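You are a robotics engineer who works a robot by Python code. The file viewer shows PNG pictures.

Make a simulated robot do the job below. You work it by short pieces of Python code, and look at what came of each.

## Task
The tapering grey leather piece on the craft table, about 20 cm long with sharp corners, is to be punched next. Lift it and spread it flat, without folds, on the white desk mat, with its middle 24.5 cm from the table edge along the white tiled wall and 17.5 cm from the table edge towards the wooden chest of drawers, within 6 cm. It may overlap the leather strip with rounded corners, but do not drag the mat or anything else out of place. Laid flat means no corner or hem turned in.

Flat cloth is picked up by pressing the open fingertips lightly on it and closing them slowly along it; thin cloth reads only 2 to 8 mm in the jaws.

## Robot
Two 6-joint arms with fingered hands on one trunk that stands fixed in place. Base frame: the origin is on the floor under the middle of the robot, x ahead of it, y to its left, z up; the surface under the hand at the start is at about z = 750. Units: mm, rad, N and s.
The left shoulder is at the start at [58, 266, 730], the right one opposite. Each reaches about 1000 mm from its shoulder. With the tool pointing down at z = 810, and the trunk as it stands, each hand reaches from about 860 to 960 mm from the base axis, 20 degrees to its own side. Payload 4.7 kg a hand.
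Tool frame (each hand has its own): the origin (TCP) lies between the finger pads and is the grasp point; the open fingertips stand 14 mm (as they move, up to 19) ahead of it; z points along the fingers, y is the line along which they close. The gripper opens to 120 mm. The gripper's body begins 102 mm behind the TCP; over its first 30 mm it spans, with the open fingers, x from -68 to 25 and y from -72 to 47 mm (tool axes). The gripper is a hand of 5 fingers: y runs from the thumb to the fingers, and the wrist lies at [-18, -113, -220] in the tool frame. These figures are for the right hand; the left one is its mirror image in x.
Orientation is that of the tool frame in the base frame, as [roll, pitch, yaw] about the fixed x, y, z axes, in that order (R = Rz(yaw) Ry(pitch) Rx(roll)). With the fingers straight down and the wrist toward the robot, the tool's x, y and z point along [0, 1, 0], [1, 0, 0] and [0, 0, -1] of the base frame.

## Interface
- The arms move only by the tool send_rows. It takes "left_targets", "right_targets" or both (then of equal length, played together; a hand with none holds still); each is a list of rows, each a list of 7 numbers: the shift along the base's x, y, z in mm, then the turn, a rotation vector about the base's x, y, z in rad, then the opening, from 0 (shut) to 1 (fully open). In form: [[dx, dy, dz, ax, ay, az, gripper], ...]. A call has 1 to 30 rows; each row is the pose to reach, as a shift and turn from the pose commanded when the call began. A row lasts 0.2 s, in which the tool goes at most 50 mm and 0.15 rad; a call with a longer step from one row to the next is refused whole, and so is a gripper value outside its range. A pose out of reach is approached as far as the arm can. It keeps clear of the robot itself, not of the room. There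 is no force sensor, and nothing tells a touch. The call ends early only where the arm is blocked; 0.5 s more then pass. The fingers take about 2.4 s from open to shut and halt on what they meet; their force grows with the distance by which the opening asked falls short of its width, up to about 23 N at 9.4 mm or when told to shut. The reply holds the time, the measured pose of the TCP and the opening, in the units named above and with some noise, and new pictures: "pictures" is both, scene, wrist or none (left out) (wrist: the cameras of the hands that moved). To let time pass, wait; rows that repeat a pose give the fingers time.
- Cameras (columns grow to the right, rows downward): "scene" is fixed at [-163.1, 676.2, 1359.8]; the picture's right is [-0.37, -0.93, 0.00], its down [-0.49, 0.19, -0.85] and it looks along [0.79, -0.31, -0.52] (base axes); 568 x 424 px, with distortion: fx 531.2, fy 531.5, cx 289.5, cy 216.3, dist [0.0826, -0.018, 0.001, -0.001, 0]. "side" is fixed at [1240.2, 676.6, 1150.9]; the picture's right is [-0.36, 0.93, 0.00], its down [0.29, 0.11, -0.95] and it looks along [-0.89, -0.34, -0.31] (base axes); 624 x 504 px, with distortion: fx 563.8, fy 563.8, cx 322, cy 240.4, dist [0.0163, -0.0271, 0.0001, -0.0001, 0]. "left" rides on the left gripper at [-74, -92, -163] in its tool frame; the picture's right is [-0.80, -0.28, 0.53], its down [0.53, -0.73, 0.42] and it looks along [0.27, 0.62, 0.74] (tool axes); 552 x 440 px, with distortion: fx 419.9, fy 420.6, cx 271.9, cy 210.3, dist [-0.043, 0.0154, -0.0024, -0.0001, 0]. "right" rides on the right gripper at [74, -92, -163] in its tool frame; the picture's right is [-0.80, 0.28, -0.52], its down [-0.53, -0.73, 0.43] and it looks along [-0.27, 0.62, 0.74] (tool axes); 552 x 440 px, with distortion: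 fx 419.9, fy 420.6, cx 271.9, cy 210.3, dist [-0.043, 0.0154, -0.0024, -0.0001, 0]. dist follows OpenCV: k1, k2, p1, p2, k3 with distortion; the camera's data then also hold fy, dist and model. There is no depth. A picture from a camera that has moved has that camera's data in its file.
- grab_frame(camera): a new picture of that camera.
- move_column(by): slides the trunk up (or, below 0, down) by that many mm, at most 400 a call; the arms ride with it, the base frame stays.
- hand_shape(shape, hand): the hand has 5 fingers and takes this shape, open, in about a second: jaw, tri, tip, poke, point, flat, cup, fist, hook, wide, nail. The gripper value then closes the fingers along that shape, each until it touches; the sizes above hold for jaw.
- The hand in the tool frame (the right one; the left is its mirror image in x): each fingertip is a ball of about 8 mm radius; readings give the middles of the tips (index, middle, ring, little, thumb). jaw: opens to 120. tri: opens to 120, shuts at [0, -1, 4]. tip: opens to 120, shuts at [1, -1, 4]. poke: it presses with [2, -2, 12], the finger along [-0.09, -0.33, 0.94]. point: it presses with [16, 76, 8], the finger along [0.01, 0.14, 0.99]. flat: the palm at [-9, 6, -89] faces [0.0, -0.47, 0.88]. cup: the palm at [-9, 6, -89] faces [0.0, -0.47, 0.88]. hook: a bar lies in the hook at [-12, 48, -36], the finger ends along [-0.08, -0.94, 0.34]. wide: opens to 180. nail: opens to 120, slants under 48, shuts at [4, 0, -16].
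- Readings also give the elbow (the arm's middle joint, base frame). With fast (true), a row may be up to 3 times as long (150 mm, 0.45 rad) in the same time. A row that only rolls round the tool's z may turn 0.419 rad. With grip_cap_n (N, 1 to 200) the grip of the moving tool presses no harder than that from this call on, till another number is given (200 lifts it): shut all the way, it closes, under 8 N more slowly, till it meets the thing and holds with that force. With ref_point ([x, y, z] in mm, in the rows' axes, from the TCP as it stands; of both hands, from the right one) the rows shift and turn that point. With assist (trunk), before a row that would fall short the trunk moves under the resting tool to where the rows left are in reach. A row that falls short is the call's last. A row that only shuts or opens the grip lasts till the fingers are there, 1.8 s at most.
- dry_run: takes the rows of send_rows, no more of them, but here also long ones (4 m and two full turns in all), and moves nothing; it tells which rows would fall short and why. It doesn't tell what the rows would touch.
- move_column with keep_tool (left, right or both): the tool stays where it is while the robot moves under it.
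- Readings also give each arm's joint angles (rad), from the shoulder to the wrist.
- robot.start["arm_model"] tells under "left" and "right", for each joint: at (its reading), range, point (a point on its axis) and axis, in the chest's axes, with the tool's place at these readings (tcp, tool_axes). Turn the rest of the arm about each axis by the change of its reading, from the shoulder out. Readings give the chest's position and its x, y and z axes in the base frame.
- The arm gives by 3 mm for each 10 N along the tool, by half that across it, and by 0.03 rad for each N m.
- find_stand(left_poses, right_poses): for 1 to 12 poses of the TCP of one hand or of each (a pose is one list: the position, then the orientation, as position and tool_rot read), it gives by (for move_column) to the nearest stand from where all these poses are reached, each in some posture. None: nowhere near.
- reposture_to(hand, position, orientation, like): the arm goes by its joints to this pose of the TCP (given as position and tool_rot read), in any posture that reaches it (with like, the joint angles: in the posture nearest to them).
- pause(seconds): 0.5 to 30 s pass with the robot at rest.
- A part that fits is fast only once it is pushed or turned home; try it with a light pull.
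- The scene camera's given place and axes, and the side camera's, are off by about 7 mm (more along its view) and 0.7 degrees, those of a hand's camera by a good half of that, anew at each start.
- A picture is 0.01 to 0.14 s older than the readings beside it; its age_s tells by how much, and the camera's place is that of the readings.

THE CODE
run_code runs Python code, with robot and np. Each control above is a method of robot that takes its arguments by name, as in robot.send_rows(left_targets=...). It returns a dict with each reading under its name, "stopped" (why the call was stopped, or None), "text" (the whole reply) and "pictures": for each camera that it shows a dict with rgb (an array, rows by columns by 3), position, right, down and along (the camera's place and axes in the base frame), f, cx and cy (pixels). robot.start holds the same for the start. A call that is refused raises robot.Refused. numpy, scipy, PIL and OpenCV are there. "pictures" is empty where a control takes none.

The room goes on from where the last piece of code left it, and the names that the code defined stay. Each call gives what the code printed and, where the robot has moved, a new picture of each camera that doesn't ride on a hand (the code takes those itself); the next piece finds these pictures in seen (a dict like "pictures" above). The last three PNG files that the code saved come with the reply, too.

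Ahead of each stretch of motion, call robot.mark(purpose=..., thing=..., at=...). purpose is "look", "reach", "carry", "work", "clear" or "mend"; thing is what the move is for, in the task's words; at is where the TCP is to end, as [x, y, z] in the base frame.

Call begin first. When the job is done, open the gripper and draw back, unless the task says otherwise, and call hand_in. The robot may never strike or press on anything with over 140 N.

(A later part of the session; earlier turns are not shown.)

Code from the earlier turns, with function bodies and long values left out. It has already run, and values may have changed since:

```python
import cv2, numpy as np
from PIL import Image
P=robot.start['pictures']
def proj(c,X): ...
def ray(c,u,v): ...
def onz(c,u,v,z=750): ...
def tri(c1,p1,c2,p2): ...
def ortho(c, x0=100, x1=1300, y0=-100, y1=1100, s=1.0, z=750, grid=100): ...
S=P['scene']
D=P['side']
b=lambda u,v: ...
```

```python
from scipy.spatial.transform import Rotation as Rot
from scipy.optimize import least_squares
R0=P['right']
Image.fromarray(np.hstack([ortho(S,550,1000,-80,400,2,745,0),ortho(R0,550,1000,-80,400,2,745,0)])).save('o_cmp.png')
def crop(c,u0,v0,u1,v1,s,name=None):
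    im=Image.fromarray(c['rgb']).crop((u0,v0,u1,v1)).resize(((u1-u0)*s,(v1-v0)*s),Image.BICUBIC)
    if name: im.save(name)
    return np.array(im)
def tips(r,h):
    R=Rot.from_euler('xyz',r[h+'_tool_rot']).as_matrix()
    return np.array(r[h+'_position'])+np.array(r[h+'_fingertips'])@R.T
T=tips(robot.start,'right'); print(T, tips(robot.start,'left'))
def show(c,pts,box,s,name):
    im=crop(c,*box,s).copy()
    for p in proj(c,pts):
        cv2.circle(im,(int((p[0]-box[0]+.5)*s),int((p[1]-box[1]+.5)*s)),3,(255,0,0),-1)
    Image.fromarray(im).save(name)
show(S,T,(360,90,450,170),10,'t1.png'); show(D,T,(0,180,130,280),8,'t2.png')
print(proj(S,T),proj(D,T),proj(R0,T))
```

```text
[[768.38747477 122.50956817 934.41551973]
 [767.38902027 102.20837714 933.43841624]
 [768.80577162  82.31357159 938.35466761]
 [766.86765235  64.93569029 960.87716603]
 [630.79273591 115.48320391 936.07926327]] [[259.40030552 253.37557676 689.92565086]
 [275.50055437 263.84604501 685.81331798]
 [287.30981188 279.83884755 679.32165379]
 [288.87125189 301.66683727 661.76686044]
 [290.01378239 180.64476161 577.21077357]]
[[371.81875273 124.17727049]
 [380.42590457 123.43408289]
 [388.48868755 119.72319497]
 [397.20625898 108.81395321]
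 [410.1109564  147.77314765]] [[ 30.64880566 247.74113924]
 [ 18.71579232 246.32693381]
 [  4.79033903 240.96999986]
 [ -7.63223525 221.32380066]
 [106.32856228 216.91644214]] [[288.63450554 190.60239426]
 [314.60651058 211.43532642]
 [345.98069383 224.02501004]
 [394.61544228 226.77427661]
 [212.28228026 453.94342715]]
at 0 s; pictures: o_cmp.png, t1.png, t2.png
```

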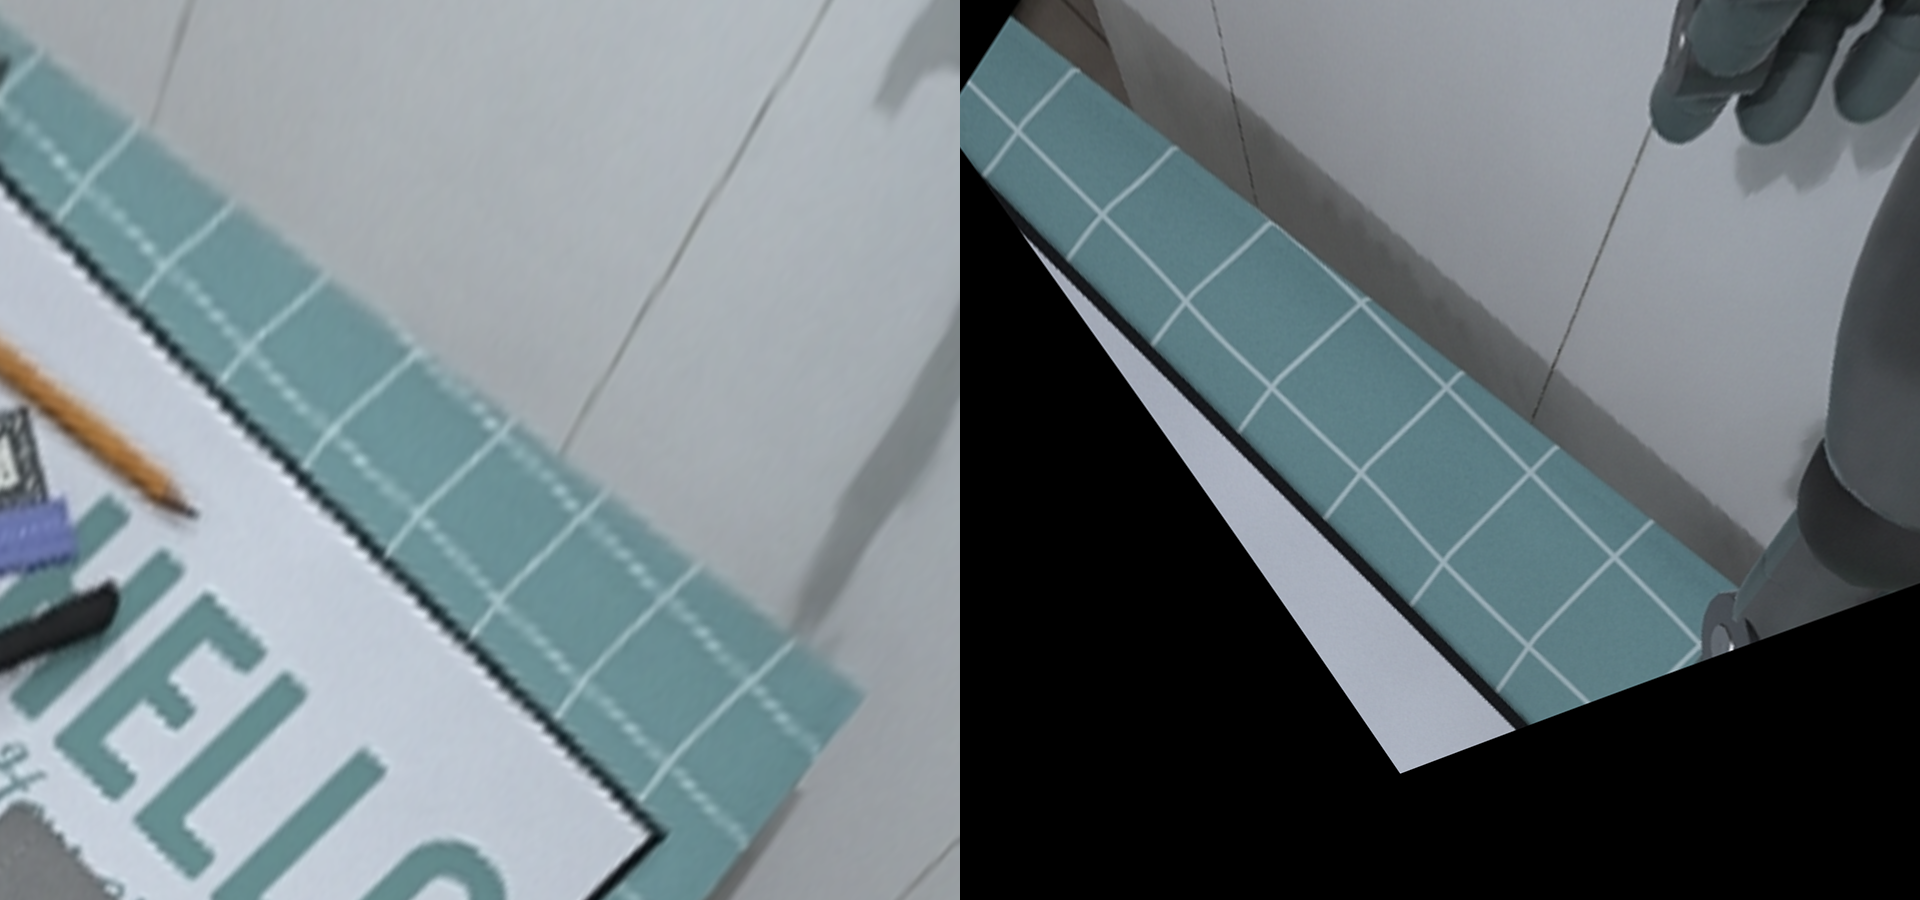

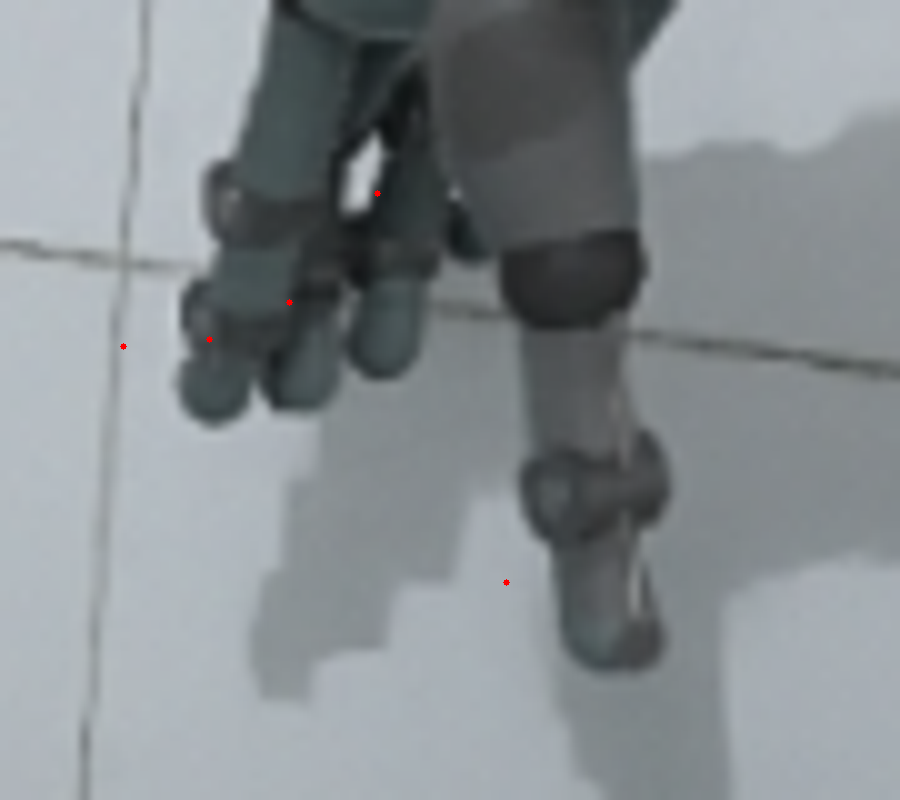

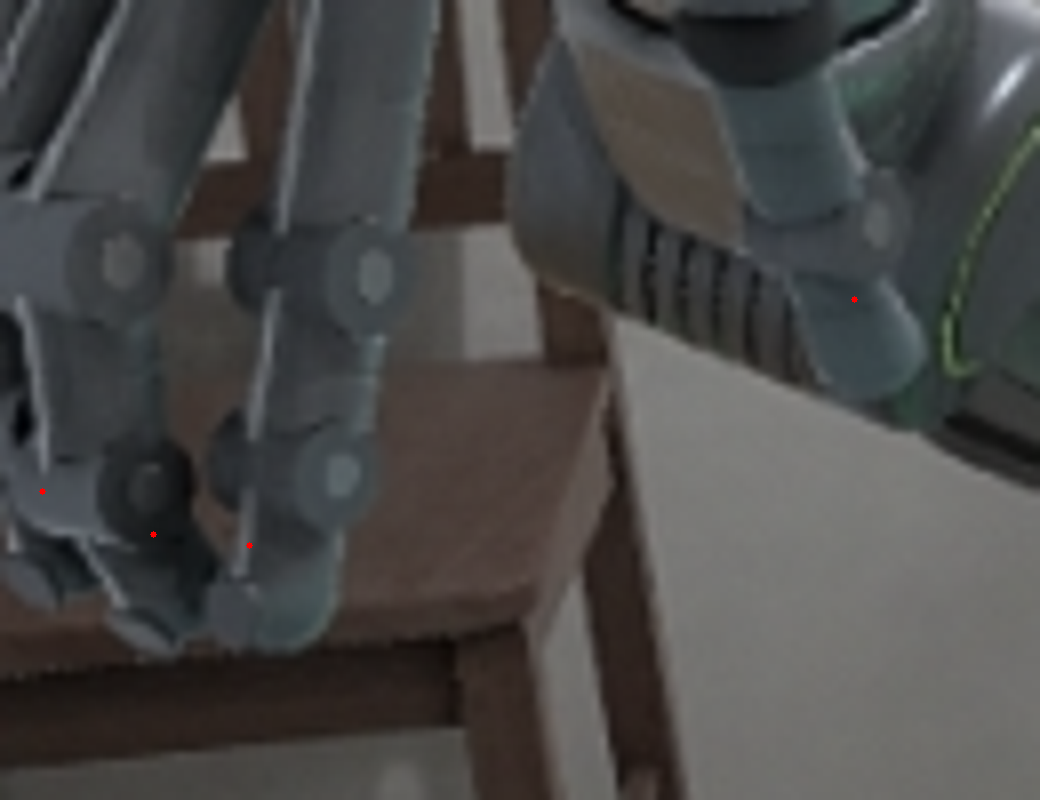

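```python
import copy
def adj(c,p):
    c2=dict(c); R=Rot.from_rotvec(p[3:6]).as_matrix()
    c2['position']=c['position']+p[:3]
    for k in('right','down','along'): c2[k]=R@c[k]
    return c2
def o2p(c,q,r,x1=1000,y1=400,s=2,z=745): return proj(c,np.array([x1-r/s,y1-q/s,z]))
cams0={'S':S,'D':D,'R':R0}
known=[('S',T[0],(380.9,128.3)),('S',T[1],(389.5,127.0)),('S',T[2],(397.9,123.8)),('S',T[4],(420.6,151.7)),
 ('D',T[0],(33.9,253.9)),('D',T[1],(20.1,253.9)),('D',T[4],(108.0,223.5)),
 ('R',T[0],b(890,585)),('R',T[1],b(975,645)),('R',T[2],b(1068,682))]
tr=[]
sg=[(77,192),(163,272),(247,349),(331,430),(418,514),(498,599),(579,680),(504,430),(592,513),(672,598)]
rg=[(58,130),(142,214),(226,301),(312,386),(400,473),(484,562),(568,647),(487,387),(572,473),(655,558)]
for a,c in zip(sg,rg): tr.append({'S':o2p(S,*a),'R':o2p(R0,*c)})
for a,c in [((1298,716),(360,982)),((1181,1010),(900,884)),((588,1107),(1416,1000)),((541,1232),(1490,958)),((197,1097),(1806,1140)),((714,1033),(1263,1000)),((682,1106),(1337,974)),((814,840),(990,1086)),((521,854),(1336,1228))]:
    tr.append({'S':b(*a),'D':b(*c)})
def BA(cams0,known,tr,verbose=True):
    names=list(cams0); n=len(names)
    X0=np.array([onz(cams0[list(t)[0]],*list(t.values())[0],748)[:2] for t in tr])
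    def res(p):
        cs={k:adj(cams0[k],p[6*i:6*i+6]) for i,k in enumerate(names)}
        z=p[6*n]; X=p[6*n+1:].reshape(-1,2); r=[]
        for i,k in enumerate(names):
            f=1 if k in 'SD' else .55
            r+=list(p[6*i:6*i+3]/(6*f))+list(p[6*i+3:6*i+6]/(0.009*f))
        r.append((z-750)/15)
        for k,Xk,uv in known: r+=list((proj(cs[k],Xk)-uv)/(0.8 if k in 'SD' else 2))
        for t,x in zip(tr,X):
            for k,uv in t.items(): r+=list((proj(cs[k],np.r_[x,z])-uv)/0.6)
        return np.array(r)
    s=least_squares(res,np.r_[np.zeros(6*n),748,X0.ravel()],loss='soft_l1',x_scale='jac')
    p=s.x; cov=np.linalg.inv(s.jac.T@s.jac)
    if verbose: print('z',p[6*n],'+-',cov[6*n,6*n]**.5,'cost',s.cost,'max',np.abs(s.fun).max()); print(p[:6*n].reshape(n,6).round(4))
    return {k:adj(cams0[k],p[6*i:6*i+6]) for i,k in enumerate(names)},p[6*n],{k:p[6*i:6*i+6] for i,k in enumerate(names)}
cs,zt,corr=BA(cams0,known,tr)
a=ortho(cs['S'],100,1100,-100,900,1.2,zt,100);c=ortho(cs['D'],100,1100,-100,900,1.2,zt,100)
Image.fromarray(a).save('o_scene.png');Image.fromarray((a//2+c//2)).save('o_mix.png')
```

```text
z 752.0871767145904 +- 1.5578559684008735 cost 16.608566303506294 max 2.047684812983543
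[[ 7.3890e+00 -6.9500e-02 -6.0801e+00  4.7000e-03 -1.3600e-02  1.0400e-02]
 [ 5.5117e+00  9.9530e-01  3.4986e+00 -8.2000e-03  3.4000e-03 -3.7000e-03]
 [-5.1200e-01  4.9703e+00 -1.1494e+00  2.0000e-03  1.1000e-03  2.3000e-03]]
at 0 s; pictures: o_scene.png, o_mix.png
```

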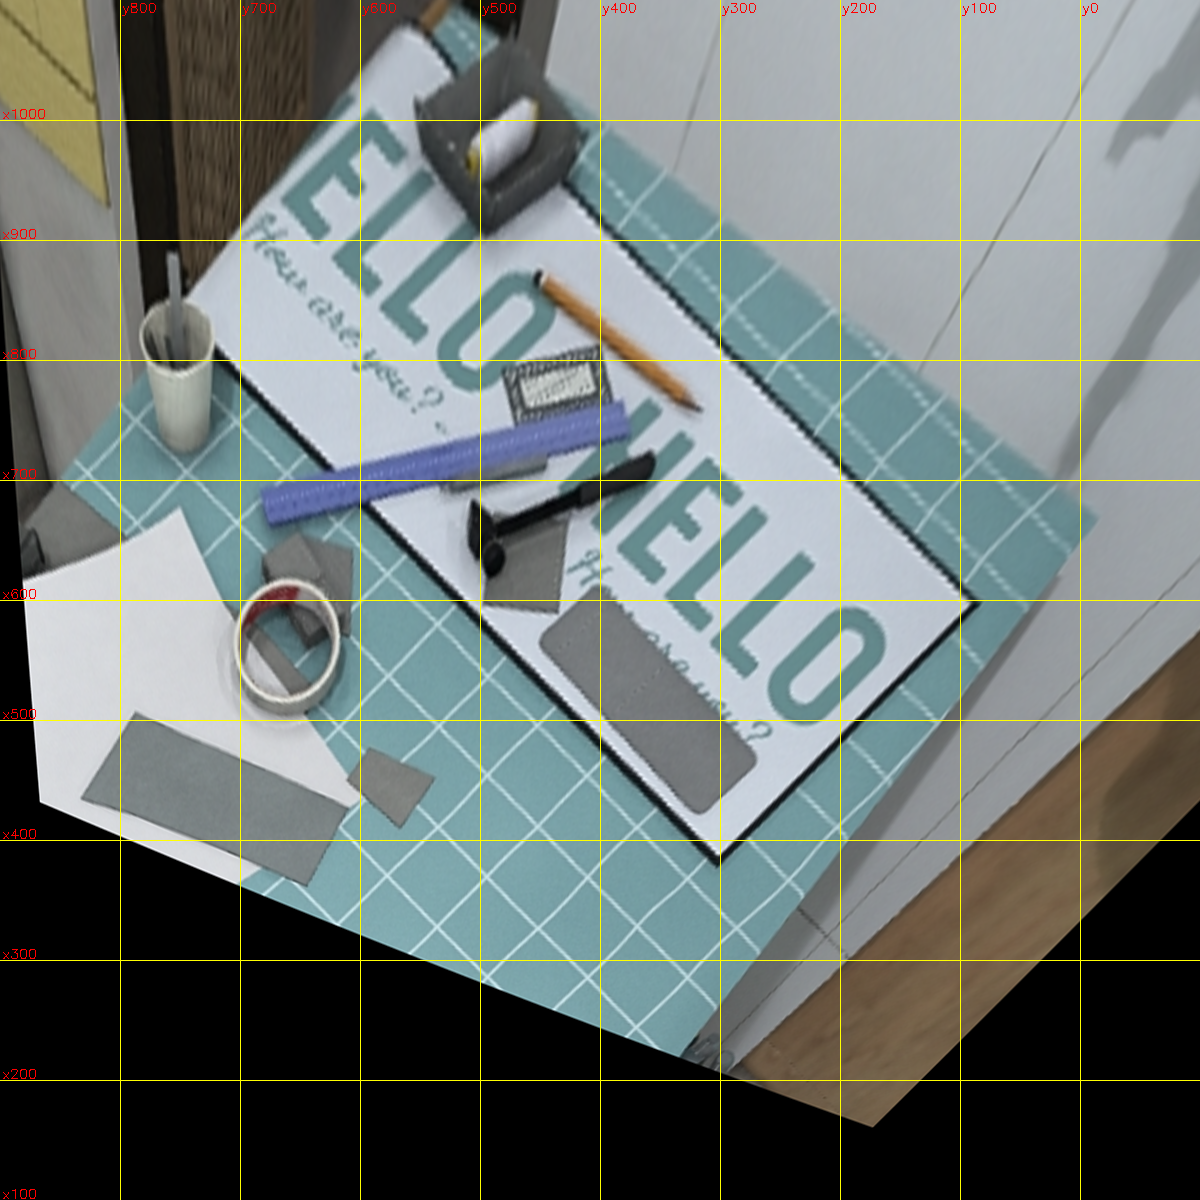

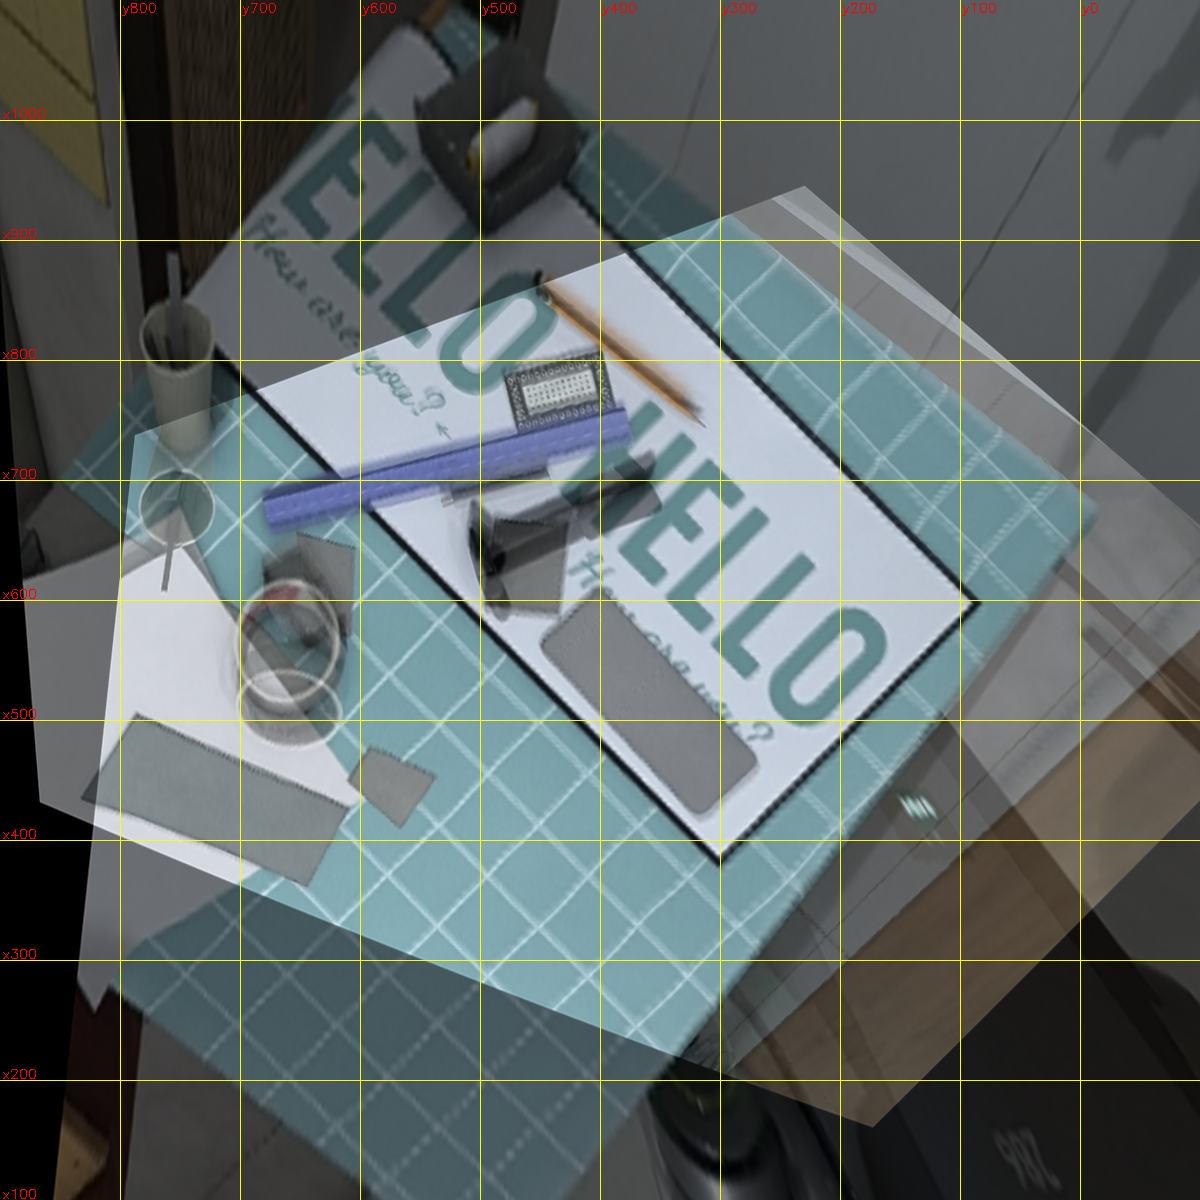

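```python
AM=robot.start['arm_model']
def fk(q,h='left',chest=None,full=False):
    m=AM[h]; R=np.eye(3); t=np.zeros(3); pts=[]
    for i in range(7):
        p=np.array(m['point'][i]); a=np.array(m['axis'][i]); pts.append(R@p+t)
        if np.linalg.norm(a)<.5: continue
        Ri=Rot.from_rotvec(a/np.linalg.norm(a)*(q[i]-m['at'][i])).as_matrix()
        t=R@(p-Ri@p)+t; R=R@Ri
    tcp=R@np.array(m['tcp'])+t; Rt=R@np.array(m['tool_axes']).T
    if chest is None: chest=C0
    tcp=CA@tcp+chest; Rt=CA@Rt; pts=np.array(pts)@CA.T+chest
    return (tcp,Rt,pts) if full else (tcp,Rt)
C0=np.array(robot.start['chest position']); CA=np.array(robot.start['chest axes']).T
q0=np.array(robot.start['left_joint angles'])
print(fk(q0,full=True), Rot.from_euler('xyz',robot.start['left_tool_rot']).as_matrix())
rng=np.array(AM['left']['range']); idx=[0,1,3,4,5,6]
def ik(p,R,qi,chest=None,h='left'):
    def res(x):
        q=np.zeros(7);q[idx]=x; t,Rt=fk(q,h,chest)
        return np.r_[t-p,200*Rot.from_matrix(Rt@R.T).as_rotvec()]
    s=least_squares(res,np.clip(np.array(qi)[idx],rng[idx,0]+1e-4,rng[idx,1]-1e-4),bounds=(rng[idx,0],rng[idx,1]))
    q=np.zeros(7);q[idx]=s.x
    return q,np.linalg.norm(s.fun)
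def Rdown(deg):
    a=np.radians(deg); y=np.array([np.cos(a),np.sin(a),0]); z=np.array([0,0,-1.]); return np.stack([np.cross(y,z),y,z],1)
Sc,Dc=cs['S'],cs['D']
corner=onz(Sc,*b(1357,640),zt); cornerD=onz(Dc,*b(96,1022),zt)
wall2=onz(Sc,*b(512,519),zt); near2=onz(Sc,*b(1308,1270),zt); near3=onz(Dc,*b(1314,745),zt); left2=onz(Dc,*b(1810,940),zt)
print(corner,cornerD,wall2,near2,near3,left2)
K=(corner+cornerD)/2
eu=(wall2-corner);eu/=np.linalg.norm(eu); ev=near3-cornerD; ev/=np.linalg.norm(ev); print(eu,ev,eu@ev)
goal=K+175*eu+245*ev; print('goal',goal)
pc=np.array([onz(Sc,*b(*p),zt+1) for p in [(588,1107),(541,1232),(89,1241),(197,1097)]]); print(pc,pc.mean(0))
print([np.linalg.norm(pc[i]-pc[i-1]) for i in range(4)])
np.set_printoptions(precision=2,suppress=True,linewidth=160)
for up in (400,500,600,700):
    ch=C0+[0,0,up]
    for nm,p,a in(('pick',[410,665,770],67),('hang',[450,500,1000],55),('touch',[650,350,940],45),('end',[545,240,770],45)):
        best=[]
        for qi in ([.5,.5,0,1.5,0,-1.2,0],[.5,0,0,1.5,1,-1.2,0],[.5,.5,0,1.5,-1,-1.2,1]):
            q,e=ik(np.array(p,float),Rdown(a),qi,ch); best.append((round(e,1),tuple(q)))
        e,q=min(best); print(up,nm,e,np.array(q),'elbow',fk(q,'left',ch,True)[2][3].round())
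```

```text
(array([271.09884745, 220.97121268, 631.88529842]), array([[ 0.78015298, -0.18740949,  0.59681937],
       [ 0.58284826,  0.56413676, -0.58486464],
       [-0.22707724,  0.8041345 ,  0.54937335]]), array([[  69.02563   ,  191.02819   ,  726.98211   ],
       [  56.59395458,  265.52583724,  730.62336742],
       [ -11.04906414,  256.72636713,  622.24410896],
       [-141.90574607,  241.48744419,  351.96920128],
       [ -34.41197681,  260.71518062,  351.33527316],
       [ 174.83034843,  296.22753455,  415.59307831],
       [ 194.75910684,  289.20856077,  466.41544148]])) [[ 0.78115615 -0.18620868  0.59592062]
 [ 0.58160499  0.56407935 -0.58613149]
 [-0.22700374  0.80445063  0.54893395]]
[668.16483733 -14.6159582  752.08717671] [680.49160411 -12.68072629 752.08717671] [1103.43706129  529.10681325  752.08717671] [219.32180311 332.84672782 752.08717671] [ 27.61773577 490.16412822 752.08717671] [277.82992692 806.52567295 752.08717671]
[0.62495241 0.78066285 0.        ] [-0.79225193  0.61019414  0.        ] -0.018763856946747492
goal [589.59316981 272.46521985 752.08717671]
[[425.85670052 609.67049746 753.08717671]
 [360.7011539  644.77423998 753.08717671]
 [433.21073472 832.01584168 753.08717671]
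 [505.73025864 787.06692615 753.08717671]] [431.37471194 718.38187632 753.08717671]
[np.float64(194.54890953038077), np.float64(74.01025600121646), np.float64(200.79107728490754), np.float64(85.31990598066255)]
400 pick 0.0 [-0.24  1.33  0.    2.11  0.61 -1.54  1.66] elbow [  44.  682. 1025.]
400 hang 13.3 [ 0.41  1.48  0.    2.42  1.17 -2.01  1.73] elbow [ 173.  683. 1116.]
400 touch 63.7 [ 0.66  0.23  0.    2.08 -0.42 -2.01  0.56] elbow [369. 331. 820.]
400 end 0.0 [ 0.35 -0.22  0.    2.19 -0.76 -1.95  0.42] elbow [236. 163. 744.]
500 pick 0.0 [-0.21  1.02  0.    1.97  0.35 -1.5   1.46] elbow [  28.  630. 1004.]
500 hang 14.9 [ 0.21  1.25  0.    2.44  0.85 -2.01  1.63] elbow [ 157.  669. 1106.]
500 touch 21.0 [ 0.57  0.26  0.    1.99 -0.26 -2.01  0.69] elbow [337. 351. 898.]
500 end 0.0 [ 0.18 -0.25  0.    2.04 -0.7  -1.67  0.56] elbow [170. 159. 824.]
600 pick 0.0 [-0.19  0.79  0.    1.77  0.16 -1.34  1.34] elbow [  24.  571. 1029.]
600 hang 9.9 [ 0.07  0.92  0.    2.38  0.43 -2.01  1.36] elbow [ 128.  606. 1072.]
600 touch 0.0 [ 0.46  0.21  0.    1.86 -0.28 -1.87  0.73] elbow [297. 336. 968.]
600 end 0.0 [ 0.08 -0.23  0.    1.83 -0.67 -1.41  0.71] elbow [133. 168. 915.]
700 pick 0.0 [-0.15  0.63  0.    1.49  0.01 -1.11  1.29] elbow [  39.  519. 1082.]
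700 hang 0.0 [-0.02  0.64  0.    2.24  0.08 -1.87  1.12] elbow [  91.  521. 1084.]
700 touch 0.0 [ 0.35  0.15  0.    1.7  -0.32 -1.6   0.79] elbow [ 254.  317. 1042.]
700 end 0.0 [ 0.06 -0.19  0.    1.55 -0.68 -1.17  0.9 ] elbow [ 125.  185. 1010.]
at 0 s; pictures: none, as the robot has not moved
```

```python
print('wall pt',tri(Sc,b(1120,348),cs['R'],b(1083,388)))
w=tri(Sc,b(1120,348),cs['R'],b(1083,388))[0]; print('wall dist',(w-K)@ev)
n_near=np.array([ev[1],-ev[0],0.]); print(n_near)
HP=np.array([[-7,68,4,9],[13,68,5,9],[33,69,0,9],[51,67,-22,9],[0,-69,2,9],[58,76,-45,11],[58,50,-95,14],[55,10,-125,18],[33,76,-35,11],[-74,-92,-163,28],[18,-80,-170,45],[18,-113,-220,55]],float)
def clear(q,chest=None):
    t,R,pts=fk(q,'left',chest,True)
    P_=np.vstack([t+HP[:,:3]@R.T,pts[[1,3,4,5]]]); r=np.r_[HP[:,3],75,65,55,60]
    return ((P_-K)@n_near+r).round()
print(clear(q0))
p0,Rl0=fk(q0)
for d in ([-80,0,0],[-65,-15,0],[-50,-25,0],[-31,-39,0]):
    q,e=ik(p0+d,Rl0,q0); print(d,round(e,1),q,clear(q))
    rows=[[*(np.array(d)*f),0,0,0,.6] for f in (.33,.66,1)]
    print(robot.dry_run(left_targets=rows)['text'])
```

```text
wall pt (array([875.67,  83.89, 921.39]), [np.float64(1.9699894605932344), np.float64(1.9699894605934067)])
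wall dist -99.99839714281558
[0.61 0.79 0.  ]
[ -36.  -17.    3.   21.  -74.   35.   34.   25.   11. -116.   -8.   -4.  -81. -231. -160.    1.]
[-80, 0, 0] 0.0 [-0.83 -0.04  0.    2.47 -0.17  1.13  1.28] [ -84.  -66.  -46.  -28. -123.  -14.  -15.  -24.  -38. -165.  -57.  -53.  -84. -301. -225.  -48.]
every row is in reach
left fingertips at the last pose, as now bent (base frame): [[177.0, 253.0, 690.0], [193.0, 264.0, 686.0], [206.0, 279.0, 680.0], [207.0, 301.0, 662.0], [208.0, 180.0, 578.0]]
[-65, -15, 0] 0.0 [-0.8  -0.12  0.    2.47 -0.26  1.11  1.34] [ -87.  -68.  -49.  -30. -126.  -17.  -17.  -26.  -41. -168.  -60.  -56.  -84. -313. -235.  -51.]
left hand would fall short: row 3 (row 3: the arm would meet the robot's body; short by 9.0 mm and 0.0 rad; the last pose is in reach with the trunk moved by 100.0 mm; with assist the robot looks for a place from which the rows are in reach)
left fingertips at the last pose, as now bent (base frame): [[192.0, 238.0, 690.0], [208.0, 249.0, 686.0], [221.0, 264.0, 680.0], [222.0, 286.0, 662.0], [223.0, 165.0, 578.0]]
[-50, -25, 0] 0.0 [-0.76 -0.17  0.    2.47 -0.32  1.09  1.38] [ -86.  -67.  -48.  -29. -125.  -15.  -16.  -25.  -40. -166.  -58.  -54.  -83. -316. -237.  -50.]
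left hand would fall short: row 2, 3 (row 2: the arm would meet the robot's body; short by 6.0 mm and 0.0 rad; the last pose is in reach with the trunk moved by 200.0 mm; with assist the robot looks for a place from which the rows are in reach)
left fingertips at the last pose, as now bent (base frame): [[207.0, 228.0, 690.0], [223.0, 239.0, 686.0], [236.0, 254.0, 680.0], [237.0, 276.0, 662.0], [238.0, 155.0, 578.0]]
[-31, -39, 0] 0.0 [-0.72 -0.24  0.    2.45 -0.41  1.08  1.44] [ -85.  -67.  -47.  -29. -124.  -15.  -16.  -25.  -39. -166.  -58.  -54.  -83. -321. -240.  -49.]
left hand would fall short: row 2, 3 (row 2: the arm would meet the robot's body; short by 15.0 mm and 0.0 rad; the last pose is in reach with the trunk moved by 250.0 mm; with assist the robot looks for a place from which the rows are in reach)
left fingertips at the last pose, as now bent (base frame): [[226.0, 214.0, 690.0], [242.0, 225.0, 686.0], [255.0, 240.0, 680.0], [256.0, 262.0, 662.0], [257.0, 141.0, 578.0]]
at 0 s; pictures: scene, side
```

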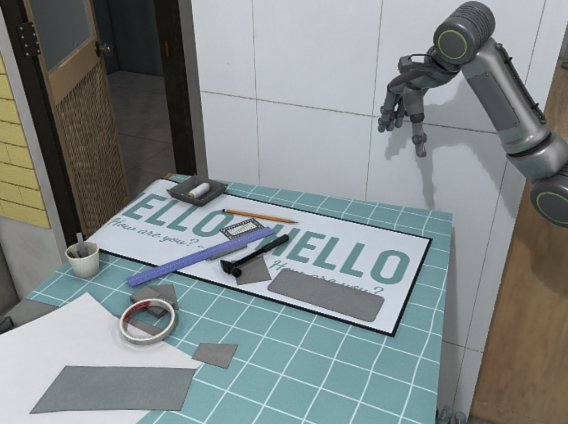

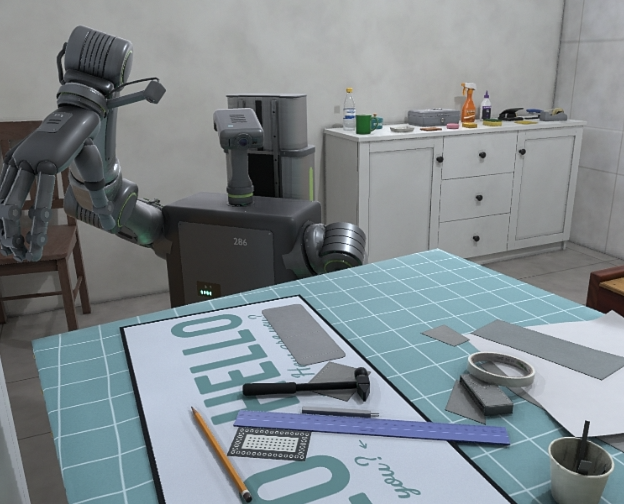

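```python
def ease(n): 
    t=np.arange(1,n+1)/n; return (1-np.cos(np.pi*t))/2
d=np.array([-110,0,0.])
q,e=ik(p0+d,Rl0,q0); print(e,q,clear(q))
rows=[[*(d*f),0,0,0,1-0.5*(i+1)/6] for i,f in enumerate(ease(6))]
dr=robot.dry_run(left_targets=rows)['text']; print(dr)
def pr(r,h='left'):
    print(r['time_s'],r['stopped'],r[h+'_position'],r[h+'_tool_rot'],r[h+'_width'],'\n tips',r[h+'_fingertips'],'\n q',r[h+'_joint angles'],'chest',r['chest position'])
if dr.startswith('every row'):
    robot.mark(purpose='reach',thing='tapering grey leather piece',at=[165,221,632])
    r=robot.send_rows(left_targets=rows,pictures='wrist'); pr(r)
    print(clear(np.array(r['left_joint angles']),np.array(r['chest position'])))
    Image.fromarray(r['pictures']['left']['rgb']).save('l.png')
```

```text
2.8942121846028154e-11 [-0.92 -0.04  0.    2.48 -0.15  1.21  1.28] [-103.  -84.  -64.  -46. -141.  -32.  -33.  -42.  -57. -183.  -75.  -71.  -85. -324. -248.  -66.]
every row is in reach
left fingertips at the last pose, as now bent (base frame): [[147.0, 253.0, 690.0], [163.0, 264.0, 686.0], [176.0, 279.0, 680.0], [177.0, 301.0, 662.0], [178.0, 180.0, 578.0]]
2.5 None [161.3, 222.9, 631.3] [0.969, 0.232, 0.641] 59.3 
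 tips [[-6.6, 37.4, 4.3], [12.2, 40.0, 4.8], [32.7, 38.8, 0.8], [50.0, 41.9, -14.9], [-0.1, -38.7, 4.1]] 
 q [-0.927, -0.042, 0.0, 2.477, -0.148, 1.218, 1.281] chest [0.5, 0.7, 726.7]
[-104.  -85.  -66.  -47. -142.  -33.  -34.  -43.  -58. -184.  -76.  -73.  -86. -326. -250.  -68.]
at 2 s; pictures: scene, side, l.png
```

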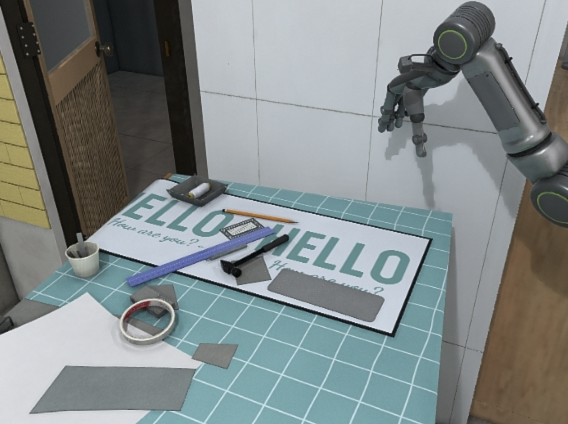

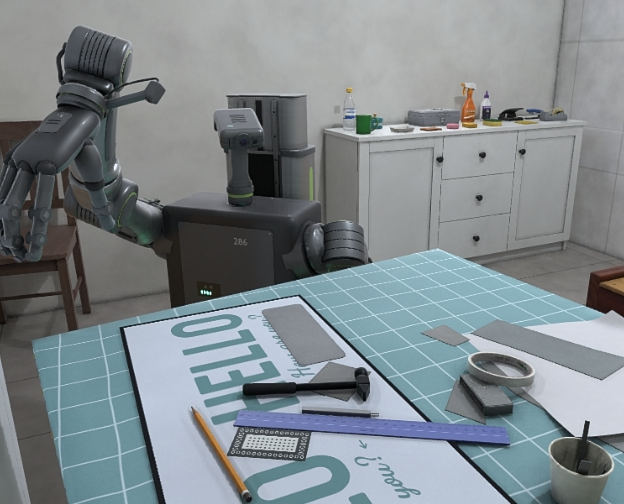

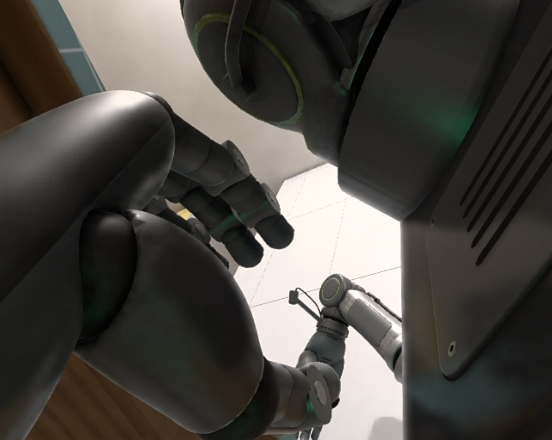

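```python
robot.mark(purpose='reach',thing='tapering grey leather piece',at=[161,223,1311])
r=robot.move_column(by=400); pr(r)
if r['stopped'] is None:
    r=robot.move_column(by=280); pr(r)
print(r['text'])
```

```text
8.0 None [162.1, 221.8, 1030.9] [0.969, 0.231, 0.641] 59.3 
 tips [[-6.6, 37.4, 4.3], [12.2, 40.0, 4.8], [32.7, 38.8, 0.8], [50.0, 41.9, -14.9], [-0.1, -38.7, 4.1]] 
 q [-0.93, -0.042, 0.0, 2.482, -0.15, 1.215, 1.285] chest [2.9, 1.9, 1124.4]
12.2 None [160.2, 223.1, 1310.6] [0.97, 0.232, 0.642] 59.3 
 tips [[-6.6, 37.4, 4.3], [12.2, 40.0, 4.8], [32.7, 38.8, 0.8], [50.0, 41.9, -14.9], [-0.1, -38.7, 4.1]] 
 q [-0.93, -0.042, 0.0, 2.478, -0.148, 1.22, 1.283] chest [2.5, 1.8, 1406.0]
time_s: 12.2
left_position: [160.2, 223.1, 1310.6]
left_tool_rot: [0.97, 0.232, 0.642]
left_width: 59.3
left_shape: jaw
left_fingertips: [[-6.6, 37.4, 4.3], [12.2, 40.0, 4.8], [32.7, 38.8, 0.8], [50.0, 41.9, -14.9], [-0.1, -38.7, 4.1]]
left_joint angles: [-0.93, -0.042, 0.0, 2.478, -0.148, 1.22, 1.283]
left_elbow: [-249.9, 207.1, 1119.6]
right_position: [700.5, 115.8, 1618.3]
right_tool_rot: [-3.139, 0.001, 1.573]
right_width: 119.9
right_shape: jaw
right_fingertips: [[6.9, 68.5, 4.2], [-13.4, 67.5, 5.2], [-33.3, 68.9, 0.3], [-50.7, 66.9, -22.2], [-0.1, -69.1, 2.9]]
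right_joint angles: [2.026, -0.019, 0.0, 0.719, 0.178, -2.009, 0.574]
right_elbow: [441.8, -69.6, 1594.6]
trunk travel left (down, up): [-884.0, 56.0]
chest position: [2.5, 1.8, 1406.0]
chest axes: [[1.0, 0.0, -0.0019], [0.0, 1.0, -0.0013], [0.0019, 0.0013, 1.0]]
at 12 s; pictures: scene, side
```

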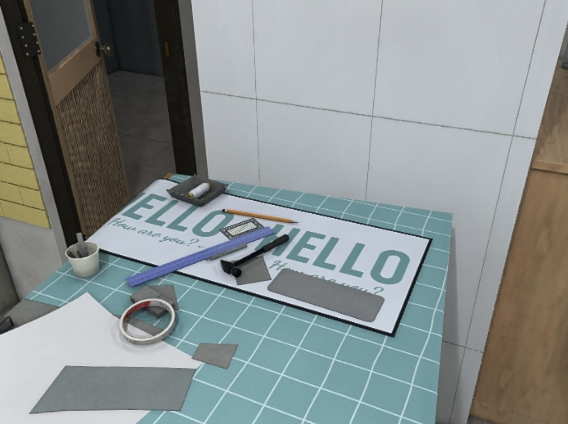

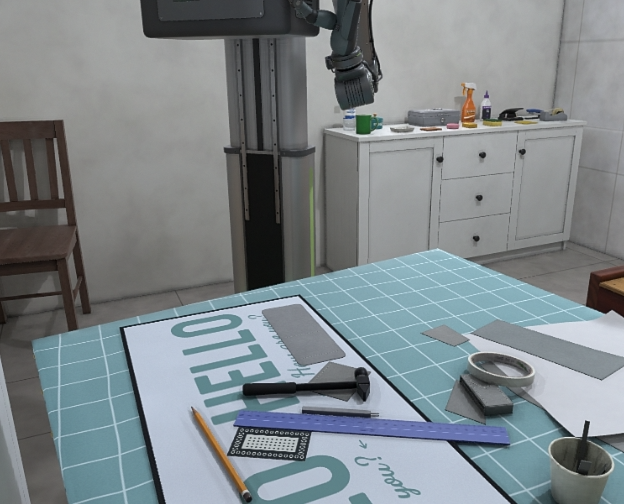

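```python
C0=np.array(r['chest position']); CA=np.array(r['chest axes']).T
e0=(pc[0]+pc[1])/2; e1=(pc[2]+pc[3])/2; ax=(e1-e0)/np.linalg.norm(e1-e0); ang=np.degrees(np.arctan2(ax[1],ax[0])); print(e0,ax,ang)
Rg=Rdown(ang); G=e0+51*ax-3*Rg[:,0]
W=G-50*ax; W[2]=890
qa=np.array(r['left_joint angles'])
qw,e=ik(W,Rg,[-.15,.63,0,1.6,0,-1.2,1.3]); print(W,qw,e)
for f in np.linspace(0,1,9):
    t,R_,pts=fk(qa+(qw-qa)*f,full=True); print(round(f,2),t.round(),'wrist',pts[5].round(),'elbow',pts[3].round(),'cam',(t+R_@[-74,-92,-163]).round())
```

```text
[393.28 627.22 753.09] [0.39 0.92 0.  ] 67.31982880513492
[396.43 626.99 890.  ] [-0.23  0.81  0.    1.96  0.16 -1.51  1.39] 2.3684640058534437e-13
0.0 [ 160.  222. 1312.] wrist [  64.  297. 1096.] elbow [-250.  207. 1118.] cam [  23.  222. 1165.]
0.12 [ 245.  254. 1258.] wrist [  87.  319. 1078.] elbow [-234.  259. 1097.] cam [  68.  251. 1162.]
0.25 [ 321.  281. 1186.] wrist [ 114.  344. 1063.] elbow [-211.  311. 1080.] cam [ 123.  278. 1151.]
0.38 [ 381.  311. 1104.] wrist [ 145.  371. 1054.] elbow [-182.  362. 1069.] cam [ 182.  305. 1134.]
0.5 [ 421.  351. 1021.] wrist [ 180.  401. 1050.] elbow [-148.  411. 1064.] cam [ 242.  333. 1111.]
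0.62 [441. 406. 949.] wrist [ 217.  432. 1053.] elbow [-110.  458. 1065.] cam [ 300.  367. 1087.]
0.75 [441. 474. 898.] wrist [ 256.  464. 1063.] elbow [ -69.  502. 1075.] cam [ 351.  408. 1065.]
0.88 [425. 551. 877.] wrist [ 296.  496. 1082.] elbow [ -28.  541. 1091.] cam [ 395.  457. 1053.]
1.0 [396. 627. 890.] wrist [ 336.  529. 1110.] elbow [  12.  576. 1115.] cam [ 429.  514. 1053.]
at 12 s; pictures: none, as the robot has not moved
```

```python
robot.mark(purpose='reach',thing='tapering grey leather piece',at=[float(G[0]),float(G[1]),766])
r=robot.reposture_to(hand='left',position=W.tolist(),orientation=Rot.from_matrix(Rg).as_euler('xyz').tolist(),like=qw.tolist()); pr(r)
g=robot.grab_frame(camera='left'); L1=g['pictures']['left']; r1=r
crop(L1,0,0,552,440,3,'l.png')
```

```text
18.5 None [396.5, 628.3, 888.6] [-3.14, 0.001, 2.743] 59.3 
 tips [[-6.6, 37.4, 4.3], [12.2, 40.0, 4.8], [32.7, 38.8, 0.8], [50.0, 41.9, -14.9], [-0.1, -38.7, 4.1]] 
 q [-0.237, 0.815, 0.0, 1.977, 0.161, -1.51, 1.398] chest [4.7, 3.5, 1406.8]
at 19 s; pictures: scene, side, l.png
```

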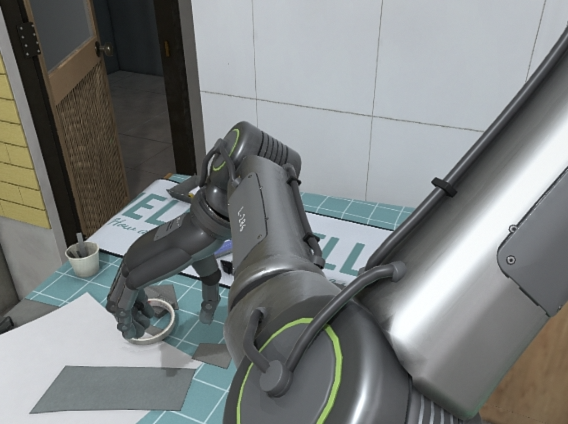

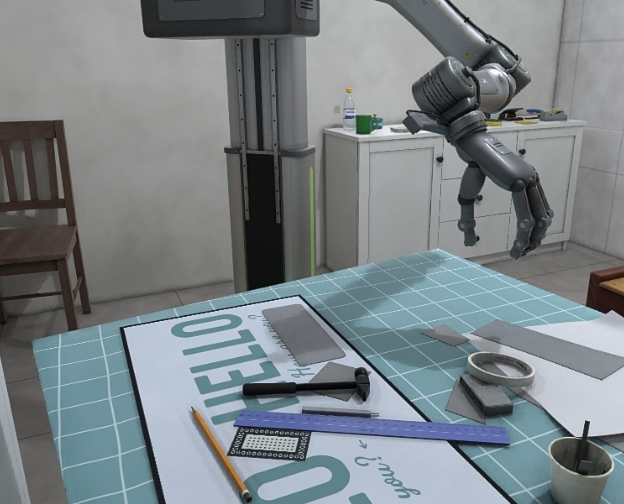

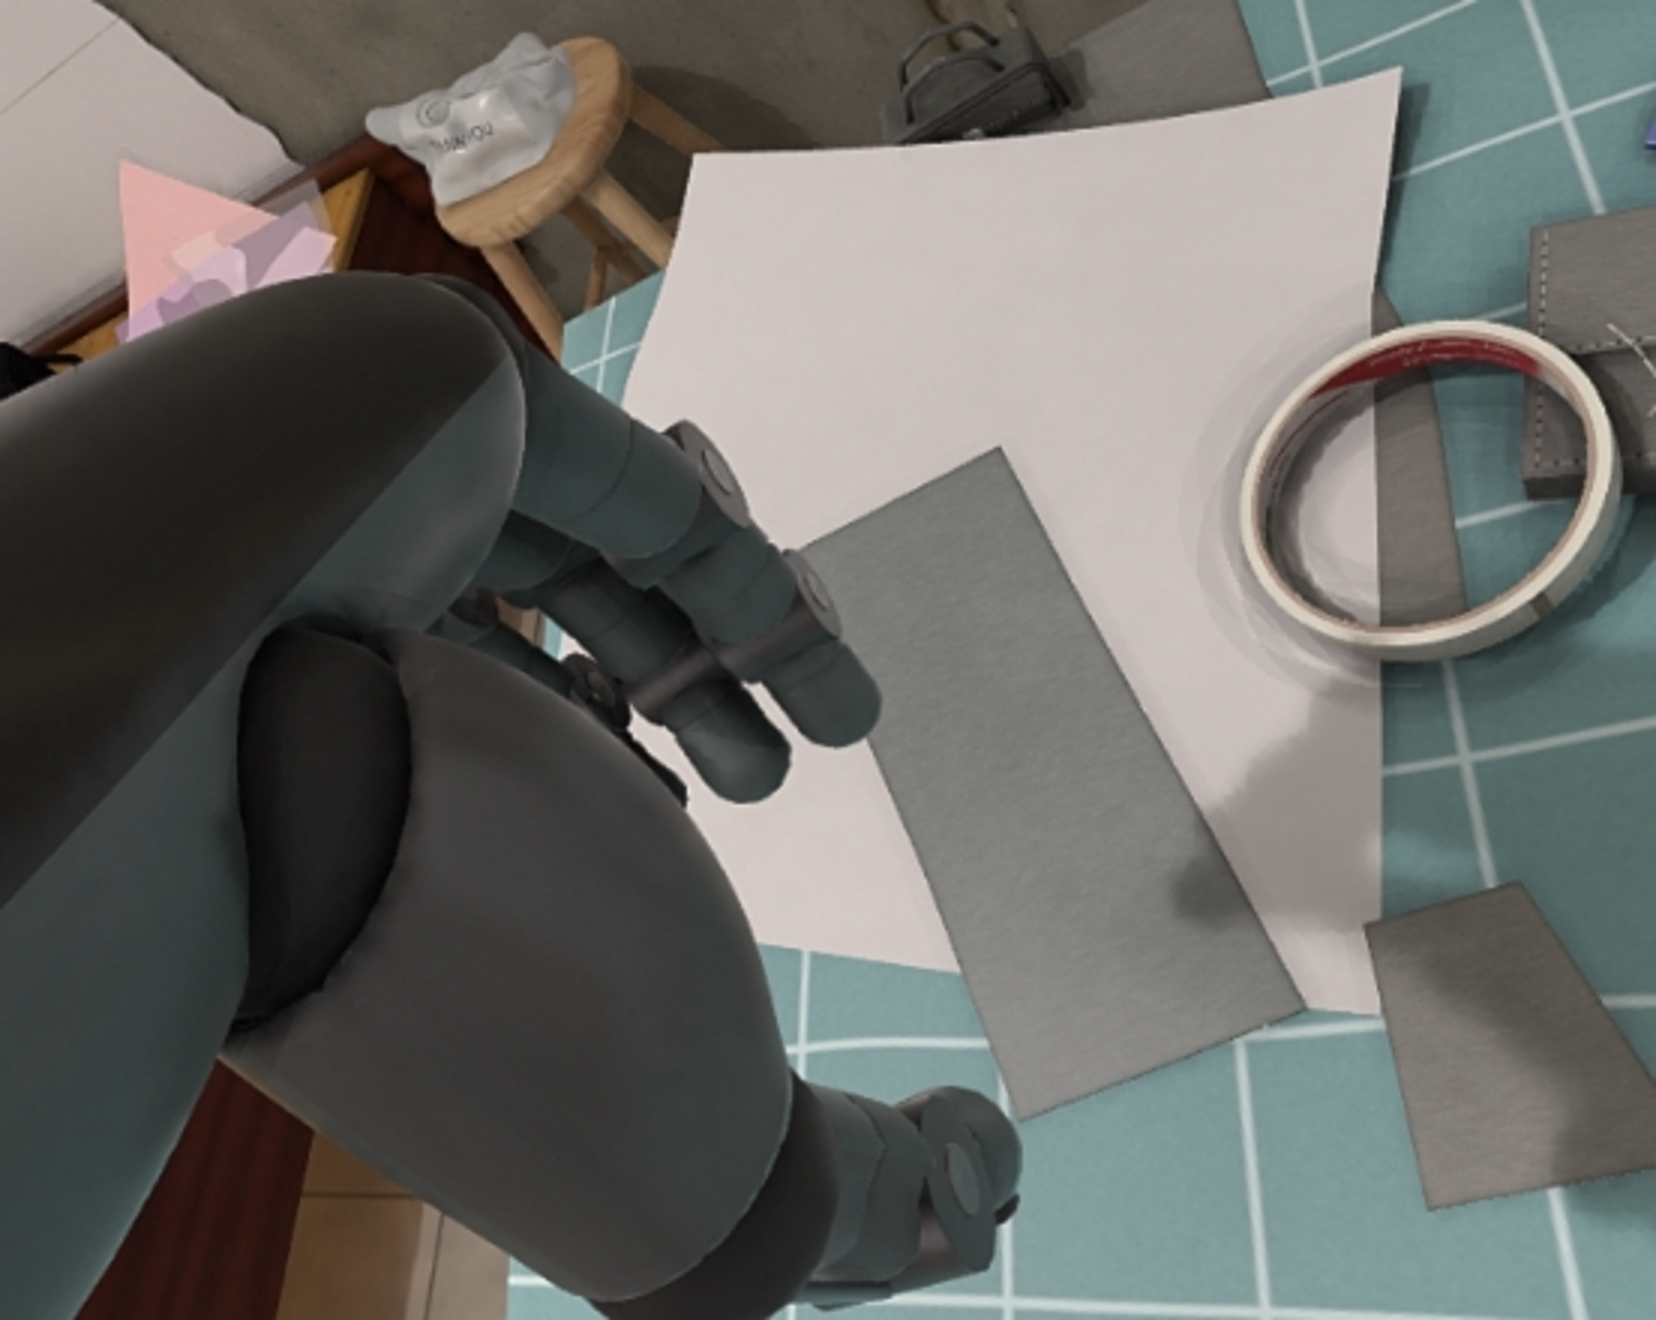

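```python
TL=tips(r1,'left'); print(TL)
S1=dict(seen['scene']);D1=dict(seen['side'])
S1c=adj(S1,corr['S']);D1c=adj(D1,corr['D'])
show(S1c,TL,(100,270,230,350),8,'t1.png'); show(D1c,TL,(450,200,560,270),10,'t2.png'); show(L1,np.vstack([TL,pc]),(0,0,552,440),3,'l.png')
```

```text
[[417.1  660.2  884.25]
 [400.78 669.89 883.72]
 [381.42 676.75 887.71]
 [366.68 686.35 903.38]
 [381.57 592.59 884.56]]
at 19 s; pictures: t1.png, t2.png, l.png
```

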